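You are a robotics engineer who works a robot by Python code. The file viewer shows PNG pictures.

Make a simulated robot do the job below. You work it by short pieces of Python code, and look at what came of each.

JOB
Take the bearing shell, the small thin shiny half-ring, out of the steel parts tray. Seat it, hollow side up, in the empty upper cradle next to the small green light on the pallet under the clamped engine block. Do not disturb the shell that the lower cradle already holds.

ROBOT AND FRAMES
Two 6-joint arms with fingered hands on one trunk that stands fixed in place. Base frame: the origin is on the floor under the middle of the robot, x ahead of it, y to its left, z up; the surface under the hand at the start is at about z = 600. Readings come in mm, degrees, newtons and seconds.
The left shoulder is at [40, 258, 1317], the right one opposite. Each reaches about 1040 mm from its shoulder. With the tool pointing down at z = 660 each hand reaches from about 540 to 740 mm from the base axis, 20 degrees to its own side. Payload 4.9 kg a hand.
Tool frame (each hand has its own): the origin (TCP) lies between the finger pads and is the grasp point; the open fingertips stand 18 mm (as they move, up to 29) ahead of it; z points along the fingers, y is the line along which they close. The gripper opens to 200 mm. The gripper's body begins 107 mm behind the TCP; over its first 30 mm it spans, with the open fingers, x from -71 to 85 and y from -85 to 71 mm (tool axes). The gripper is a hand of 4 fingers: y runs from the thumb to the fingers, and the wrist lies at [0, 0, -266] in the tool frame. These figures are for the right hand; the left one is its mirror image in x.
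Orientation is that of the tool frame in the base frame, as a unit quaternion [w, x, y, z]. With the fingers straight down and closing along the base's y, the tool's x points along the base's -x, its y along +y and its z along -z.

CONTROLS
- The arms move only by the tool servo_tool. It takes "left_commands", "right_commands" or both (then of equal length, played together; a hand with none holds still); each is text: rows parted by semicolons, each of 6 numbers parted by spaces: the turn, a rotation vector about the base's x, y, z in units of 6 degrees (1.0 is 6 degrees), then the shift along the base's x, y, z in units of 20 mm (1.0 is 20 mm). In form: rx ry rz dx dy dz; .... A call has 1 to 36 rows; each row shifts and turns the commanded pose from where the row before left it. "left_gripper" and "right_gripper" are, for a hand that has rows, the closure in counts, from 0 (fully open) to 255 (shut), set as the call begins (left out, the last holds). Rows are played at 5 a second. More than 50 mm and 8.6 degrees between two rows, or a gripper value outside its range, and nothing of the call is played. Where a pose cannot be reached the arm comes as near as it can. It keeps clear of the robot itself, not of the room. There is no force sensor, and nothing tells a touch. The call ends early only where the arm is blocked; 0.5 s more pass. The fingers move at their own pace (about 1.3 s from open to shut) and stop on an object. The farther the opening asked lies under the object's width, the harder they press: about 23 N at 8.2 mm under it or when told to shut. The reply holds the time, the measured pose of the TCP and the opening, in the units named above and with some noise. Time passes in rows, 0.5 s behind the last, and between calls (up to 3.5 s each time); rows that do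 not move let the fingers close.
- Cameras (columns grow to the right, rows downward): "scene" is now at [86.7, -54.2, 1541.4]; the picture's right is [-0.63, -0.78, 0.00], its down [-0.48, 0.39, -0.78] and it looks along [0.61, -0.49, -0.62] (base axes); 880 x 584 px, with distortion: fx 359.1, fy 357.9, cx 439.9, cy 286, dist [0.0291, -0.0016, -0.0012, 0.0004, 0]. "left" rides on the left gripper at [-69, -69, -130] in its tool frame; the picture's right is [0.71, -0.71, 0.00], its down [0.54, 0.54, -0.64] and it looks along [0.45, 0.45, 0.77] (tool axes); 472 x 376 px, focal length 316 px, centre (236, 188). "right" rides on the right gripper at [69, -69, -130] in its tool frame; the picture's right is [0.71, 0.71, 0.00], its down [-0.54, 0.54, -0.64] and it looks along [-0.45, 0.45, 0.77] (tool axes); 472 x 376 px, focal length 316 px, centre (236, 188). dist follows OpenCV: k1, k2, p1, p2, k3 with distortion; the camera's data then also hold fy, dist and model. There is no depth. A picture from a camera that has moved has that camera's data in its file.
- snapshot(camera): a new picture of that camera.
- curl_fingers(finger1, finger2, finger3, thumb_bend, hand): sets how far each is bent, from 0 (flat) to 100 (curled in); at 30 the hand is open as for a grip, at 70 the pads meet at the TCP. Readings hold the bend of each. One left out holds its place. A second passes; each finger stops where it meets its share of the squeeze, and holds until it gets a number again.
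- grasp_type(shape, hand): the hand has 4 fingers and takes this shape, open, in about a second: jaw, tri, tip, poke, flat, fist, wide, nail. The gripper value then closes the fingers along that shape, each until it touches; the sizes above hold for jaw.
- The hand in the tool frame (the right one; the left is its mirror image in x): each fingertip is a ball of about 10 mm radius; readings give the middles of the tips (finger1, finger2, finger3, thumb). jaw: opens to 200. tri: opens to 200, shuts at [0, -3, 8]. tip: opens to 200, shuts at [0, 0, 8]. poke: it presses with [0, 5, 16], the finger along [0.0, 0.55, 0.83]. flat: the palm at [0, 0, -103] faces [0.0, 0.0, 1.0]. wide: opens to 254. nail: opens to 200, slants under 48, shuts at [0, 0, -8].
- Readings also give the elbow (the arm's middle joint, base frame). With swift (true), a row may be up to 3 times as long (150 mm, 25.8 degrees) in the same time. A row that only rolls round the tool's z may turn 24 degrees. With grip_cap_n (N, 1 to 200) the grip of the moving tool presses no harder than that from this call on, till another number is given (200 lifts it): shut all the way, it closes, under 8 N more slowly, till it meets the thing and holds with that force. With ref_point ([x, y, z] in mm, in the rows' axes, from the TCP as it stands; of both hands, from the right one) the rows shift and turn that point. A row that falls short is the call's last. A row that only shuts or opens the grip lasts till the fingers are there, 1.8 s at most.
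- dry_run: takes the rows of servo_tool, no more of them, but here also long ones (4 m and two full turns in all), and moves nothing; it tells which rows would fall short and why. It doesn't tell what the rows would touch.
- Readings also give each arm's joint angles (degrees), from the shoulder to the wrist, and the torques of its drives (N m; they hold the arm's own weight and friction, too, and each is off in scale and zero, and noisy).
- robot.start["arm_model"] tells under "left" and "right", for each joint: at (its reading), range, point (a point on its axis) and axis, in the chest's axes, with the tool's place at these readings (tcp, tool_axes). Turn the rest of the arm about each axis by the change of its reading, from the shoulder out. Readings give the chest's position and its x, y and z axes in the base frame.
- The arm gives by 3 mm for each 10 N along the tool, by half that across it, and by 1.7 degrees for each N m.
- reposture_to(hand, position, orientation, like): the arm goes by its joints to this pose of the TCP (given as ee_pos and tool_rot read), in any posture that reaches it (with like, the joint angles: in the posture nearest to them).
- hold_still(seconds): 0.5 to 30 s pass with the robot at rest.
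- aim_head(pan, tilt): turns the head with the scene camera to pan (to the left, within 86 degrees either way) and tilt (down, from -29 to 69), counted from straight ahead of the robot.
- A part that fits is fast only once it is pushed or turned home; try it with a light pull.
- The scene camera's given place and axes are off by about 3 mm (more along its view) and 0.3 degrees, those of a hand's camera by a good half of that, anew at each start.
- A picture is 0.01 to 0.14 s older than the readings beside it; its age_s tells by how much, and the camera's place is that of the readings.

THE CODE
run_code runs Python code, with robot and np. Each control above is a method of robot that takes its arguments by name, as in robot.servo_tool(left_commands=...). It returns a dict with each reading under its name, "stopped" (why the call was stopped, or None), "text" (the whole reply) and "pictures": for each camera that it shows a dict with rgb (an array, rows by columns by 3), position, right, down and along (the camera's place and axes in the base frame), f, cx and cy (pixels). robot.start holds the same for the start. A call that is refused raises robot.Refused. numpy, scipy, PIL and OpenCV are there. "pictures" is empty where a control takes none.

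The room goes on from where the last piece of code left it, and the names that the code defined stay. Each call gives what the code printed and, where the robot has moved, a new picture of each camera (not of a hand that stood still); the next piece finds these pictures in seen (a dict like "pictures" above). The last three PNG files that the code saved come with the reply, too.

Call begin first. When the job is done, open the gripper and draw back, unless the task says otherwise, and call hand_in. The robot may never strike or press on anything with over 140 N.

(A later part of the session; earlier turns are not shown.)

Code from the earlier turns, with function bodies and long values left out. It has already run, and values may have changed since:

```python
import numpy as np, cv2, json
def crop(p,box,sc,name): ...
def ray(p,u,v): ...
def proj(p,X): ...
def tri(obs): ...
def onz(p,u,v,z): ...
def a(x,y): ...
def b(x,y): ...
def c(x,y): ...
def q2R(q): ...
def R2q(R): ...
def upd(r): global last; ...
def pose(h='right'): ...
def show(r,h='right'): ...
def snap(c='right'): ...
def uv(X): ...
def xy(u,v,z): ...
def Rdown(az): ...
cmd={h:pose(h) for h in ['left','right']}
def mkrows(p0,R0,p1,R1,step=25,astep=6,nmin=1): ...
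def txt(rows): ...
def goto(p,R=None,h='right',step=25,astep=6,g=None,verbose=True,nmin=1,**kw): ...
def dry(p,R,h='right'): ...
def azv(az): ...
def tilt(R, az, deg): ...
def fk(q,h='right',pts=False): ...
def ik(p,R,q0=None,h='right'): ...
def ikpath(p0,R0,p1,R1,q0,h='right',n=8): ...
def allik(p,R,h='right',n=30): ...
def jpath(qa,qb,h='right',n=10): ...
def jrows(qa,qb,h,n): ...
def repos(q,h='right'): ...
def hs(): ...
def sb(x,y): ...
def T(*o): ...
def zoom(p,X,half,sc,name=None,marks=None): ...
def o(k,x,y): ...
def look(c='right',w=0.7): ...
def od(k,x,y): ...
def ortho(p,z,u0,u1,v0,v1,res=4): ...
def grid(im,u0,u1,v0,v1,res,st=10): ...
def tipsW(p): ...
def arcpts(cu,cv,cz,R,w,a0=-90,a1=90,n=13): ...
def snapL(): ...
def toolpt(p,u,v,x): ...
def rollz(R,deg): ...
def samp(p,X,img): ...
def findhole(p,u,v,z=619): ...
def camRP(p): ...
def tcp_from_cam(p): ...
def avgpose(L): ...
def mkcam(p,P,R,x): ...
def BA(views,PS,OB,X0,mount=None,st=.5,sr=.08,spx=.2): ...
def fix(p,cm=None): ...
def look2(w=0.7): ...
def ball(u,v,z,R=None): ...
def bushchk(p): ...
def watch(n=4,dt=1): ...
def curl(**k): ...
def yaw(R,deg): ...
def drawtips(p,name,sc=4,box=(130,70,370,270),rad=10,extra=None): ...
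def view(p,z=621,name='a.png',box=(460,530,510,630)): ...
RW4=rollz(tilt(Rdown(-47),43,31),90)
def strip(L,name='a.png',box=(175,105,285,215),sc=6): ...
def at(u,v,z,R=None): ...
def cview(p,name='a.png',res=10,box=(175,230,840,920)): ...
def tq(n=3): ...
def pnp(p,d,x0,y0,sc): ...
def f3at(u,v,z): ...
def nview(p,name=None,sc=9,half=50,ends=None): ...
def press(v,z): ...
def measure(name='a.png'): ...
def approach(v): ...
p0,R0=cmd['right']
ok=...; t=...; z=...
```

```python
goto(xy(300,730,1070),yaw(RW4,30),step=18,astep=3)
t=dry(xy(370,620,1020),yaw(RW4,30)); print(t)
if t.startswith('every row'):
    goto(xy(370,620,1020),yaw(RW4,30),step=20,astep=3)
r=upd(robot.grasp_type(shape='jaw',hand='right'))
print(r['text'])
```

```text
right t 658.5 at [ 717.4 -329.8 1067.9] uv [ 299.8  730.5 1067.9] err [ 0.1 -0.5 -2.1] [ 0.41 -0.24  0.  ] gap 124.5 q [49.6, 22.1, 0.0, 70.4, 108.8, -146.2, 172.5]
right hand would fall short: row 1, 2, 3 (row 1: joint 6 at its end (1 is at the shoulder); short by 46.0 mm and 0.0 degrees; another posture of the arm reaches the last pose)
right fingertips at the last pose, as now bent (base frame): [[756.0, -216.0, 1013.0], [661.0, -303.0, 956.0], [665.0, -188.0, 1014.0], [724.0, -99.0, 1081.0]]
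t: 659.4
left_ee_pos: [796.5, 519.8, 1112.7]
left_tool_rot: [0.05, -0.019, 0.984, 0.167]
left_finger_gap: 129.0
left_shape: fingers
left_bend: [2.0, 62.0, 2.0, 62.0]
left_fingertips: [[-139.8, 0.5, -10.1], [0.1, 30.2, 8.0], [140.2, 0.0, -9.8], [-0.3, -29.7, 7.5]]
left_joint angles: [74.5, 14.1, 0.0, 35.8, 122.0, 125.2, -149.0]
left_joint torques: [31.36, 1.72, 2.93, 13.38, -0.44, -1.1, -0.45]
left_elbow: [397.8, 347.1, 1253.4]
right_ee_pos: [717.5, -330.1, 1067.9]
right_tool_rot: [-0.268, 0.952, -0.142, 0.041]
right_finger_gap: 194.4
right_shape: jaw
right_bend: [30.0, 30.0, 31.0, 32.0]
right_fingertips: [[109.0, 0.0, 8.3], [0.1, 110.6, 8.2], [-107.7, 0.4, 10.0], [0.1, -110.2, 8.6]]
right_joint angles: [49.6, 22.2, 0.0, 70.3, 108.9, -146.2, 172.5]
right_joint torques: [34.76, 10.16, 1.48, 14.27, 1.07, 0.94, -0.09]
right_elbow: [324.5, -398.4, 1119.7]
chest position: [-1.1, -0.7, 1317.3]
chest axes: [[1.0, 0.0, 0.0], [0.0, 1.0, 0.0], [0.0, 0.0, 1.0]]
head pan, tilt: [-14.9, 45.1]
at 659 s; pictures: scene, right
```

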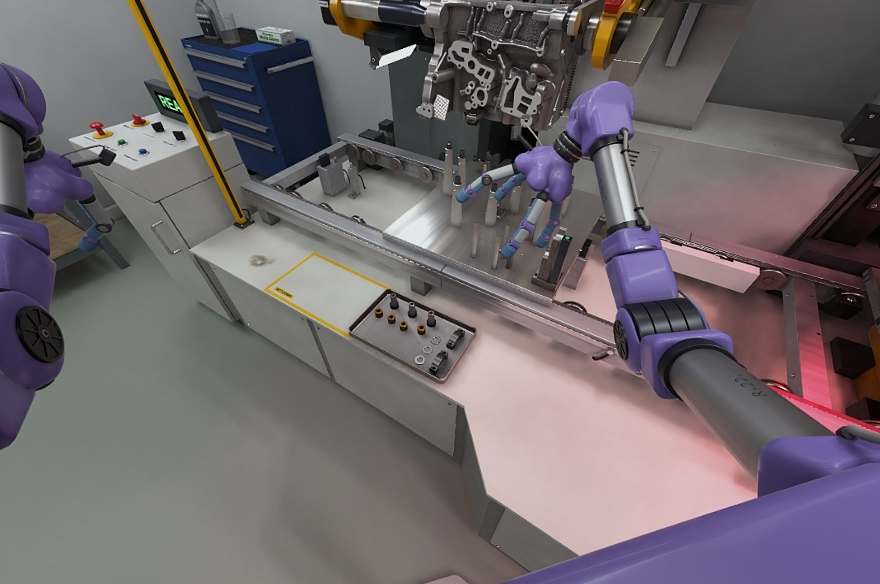

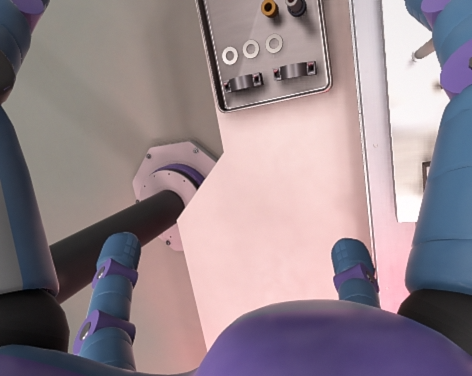

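```python
cands=[(xy(370,620,1020),yaw(RW4,45)),(xy(370,620,1000),yaw(RW4,45)),(xy(380,620,980),yaw(RW4,40)),(xy(390,610,950),yaw(RW4,30))]
for p,R in cands:
    t=dry(p,R); print(uv(p),t)
    if t.startswith('every row'):
        goto(p,R,step=18,astep=3,g=0); break
```

```text
[ 370.  620. 1020.] every row is in reach
right fingertips at the last pose, as now bent (base frame): [[802.0, -201.0, 1013.0], [689.0, -291.0, 957.0], [585.0, -192.0, 1013.0], [696.0, -103.0, 1070.0]]
right t 661.5 at [ 694.3 -200.3 1020.2] uv [ 371.2  620.  1020.2] err [0.9 0.8 0.2] [ 0.21 -0.   -0.14] gap 198.3 q [45.4, 8.9, 0.0, 73.7, 107.4, -154.1, 171.0]
at 661 s; pictures: scene, right
```

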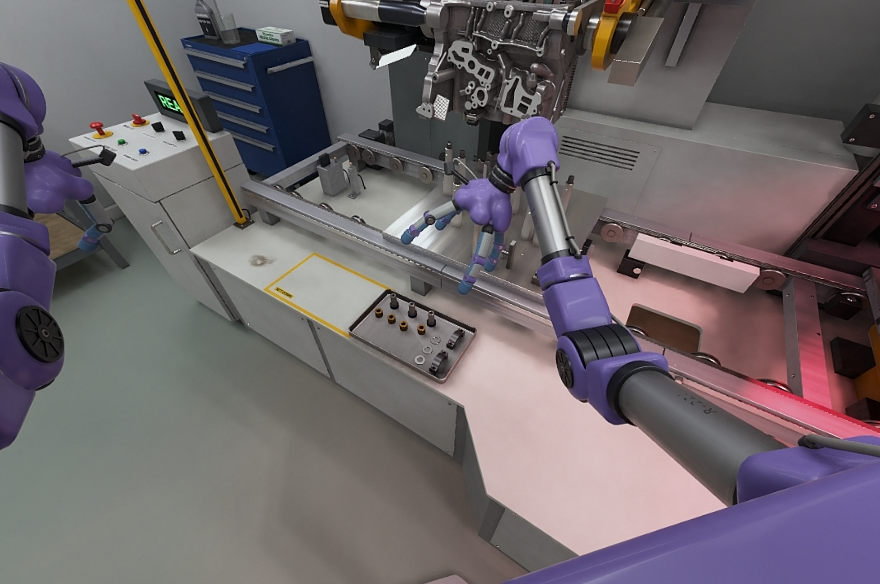

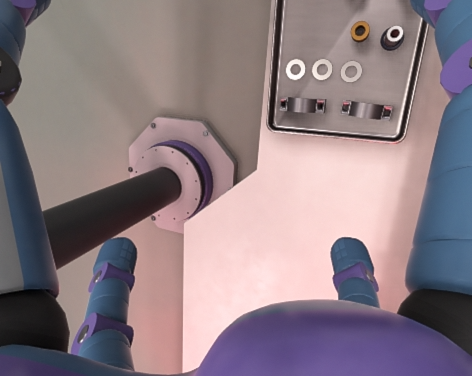

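```python
r=upd(robot.grasp_type(shape='jaw',hand='left'))
r=upd(robot.hold_still(seconds=1.0))
print(r['text'])
```

```text
t: 663.4
left_ee_pos: [796.4, 519.9, 1112.7]
left_tool_rot: [0.05, -0.019, 0.984, 0.167]
left_finger_gap: 199.7
left_shape: jaw
left_bend: [30.0, 30.0, 30.0, 30.0]
left_fingertips: [[-110.2, -0.3, 8.0], [-0.1, 110.2, 8.3], [110.0, 0.1, 8.5], [-0.3, -109.1, 8.6]]
left_joint angles: [74.5, 14.1, 0.0, 35.9, 122.0, 125.2, -149.0]
left_joint torques: [31.68, 1.27, 3.18, 13.64, -0.48, -1.09, -0.38]
left_elbow: [397.8, 347.1, 1253.4]
right_ee_pos: [694.4, -200.4, 1020.2]
right_tool_rot: [-0.269, 0.963, -0.018, 0.005]
right_finger_gap: 198.3
right_shape: jaw
right_bend: [30.0, 30.0, 30.0, 29.0]
right_fingertips: [[109.0, 0.0, 8.3], [0.1, 110.6, 8.2], [-110.5, 0.2, 8.2], [0.1, -110.2, 8.6]]
right_joint angles: [45.4, 9.0, 0.0, 73.7, 107.4, -154.1, 171.0]
right_joint torques: [34.92, 3.55, 1.61, 14.99, 1.08, 0.93, -0.07]
right_elbow: [325.4, -317.0, 1084.5]
chest position: [-1.1, -0.7, 1317.3]
chest axes: [[1.0, 0.0, 0.0], [0.0, 1.0, 0.0], [0.0, 0.0, 1.0]]
head pan, tilt: [-14.9, 45.1]
at 663 s; pictures: scene, left
```

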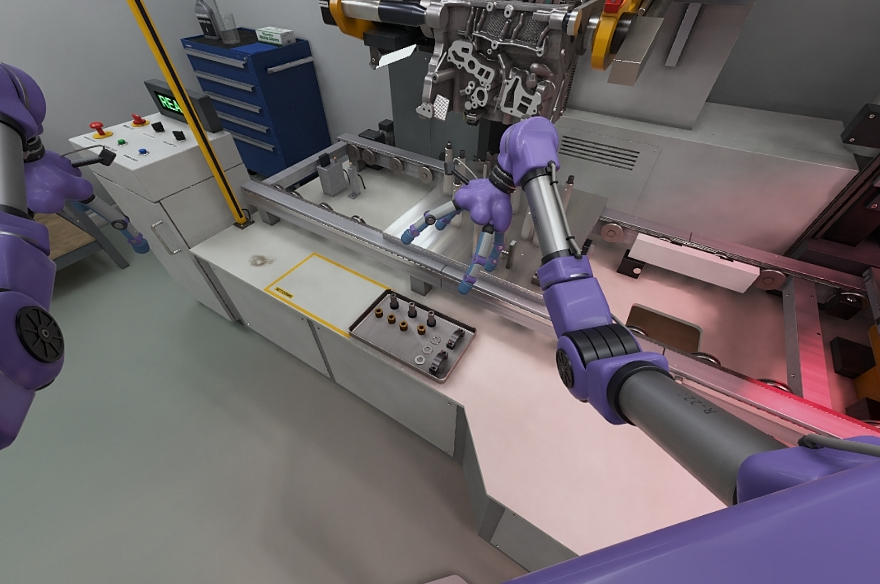

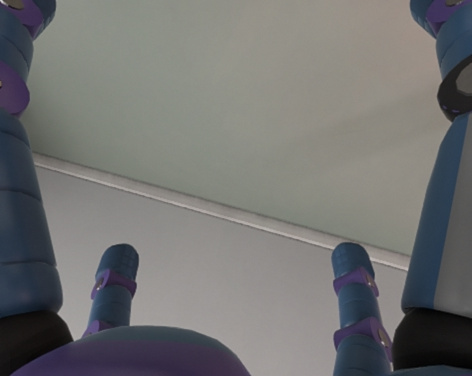

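Request:
hand_in()

```text
Handed in.
```

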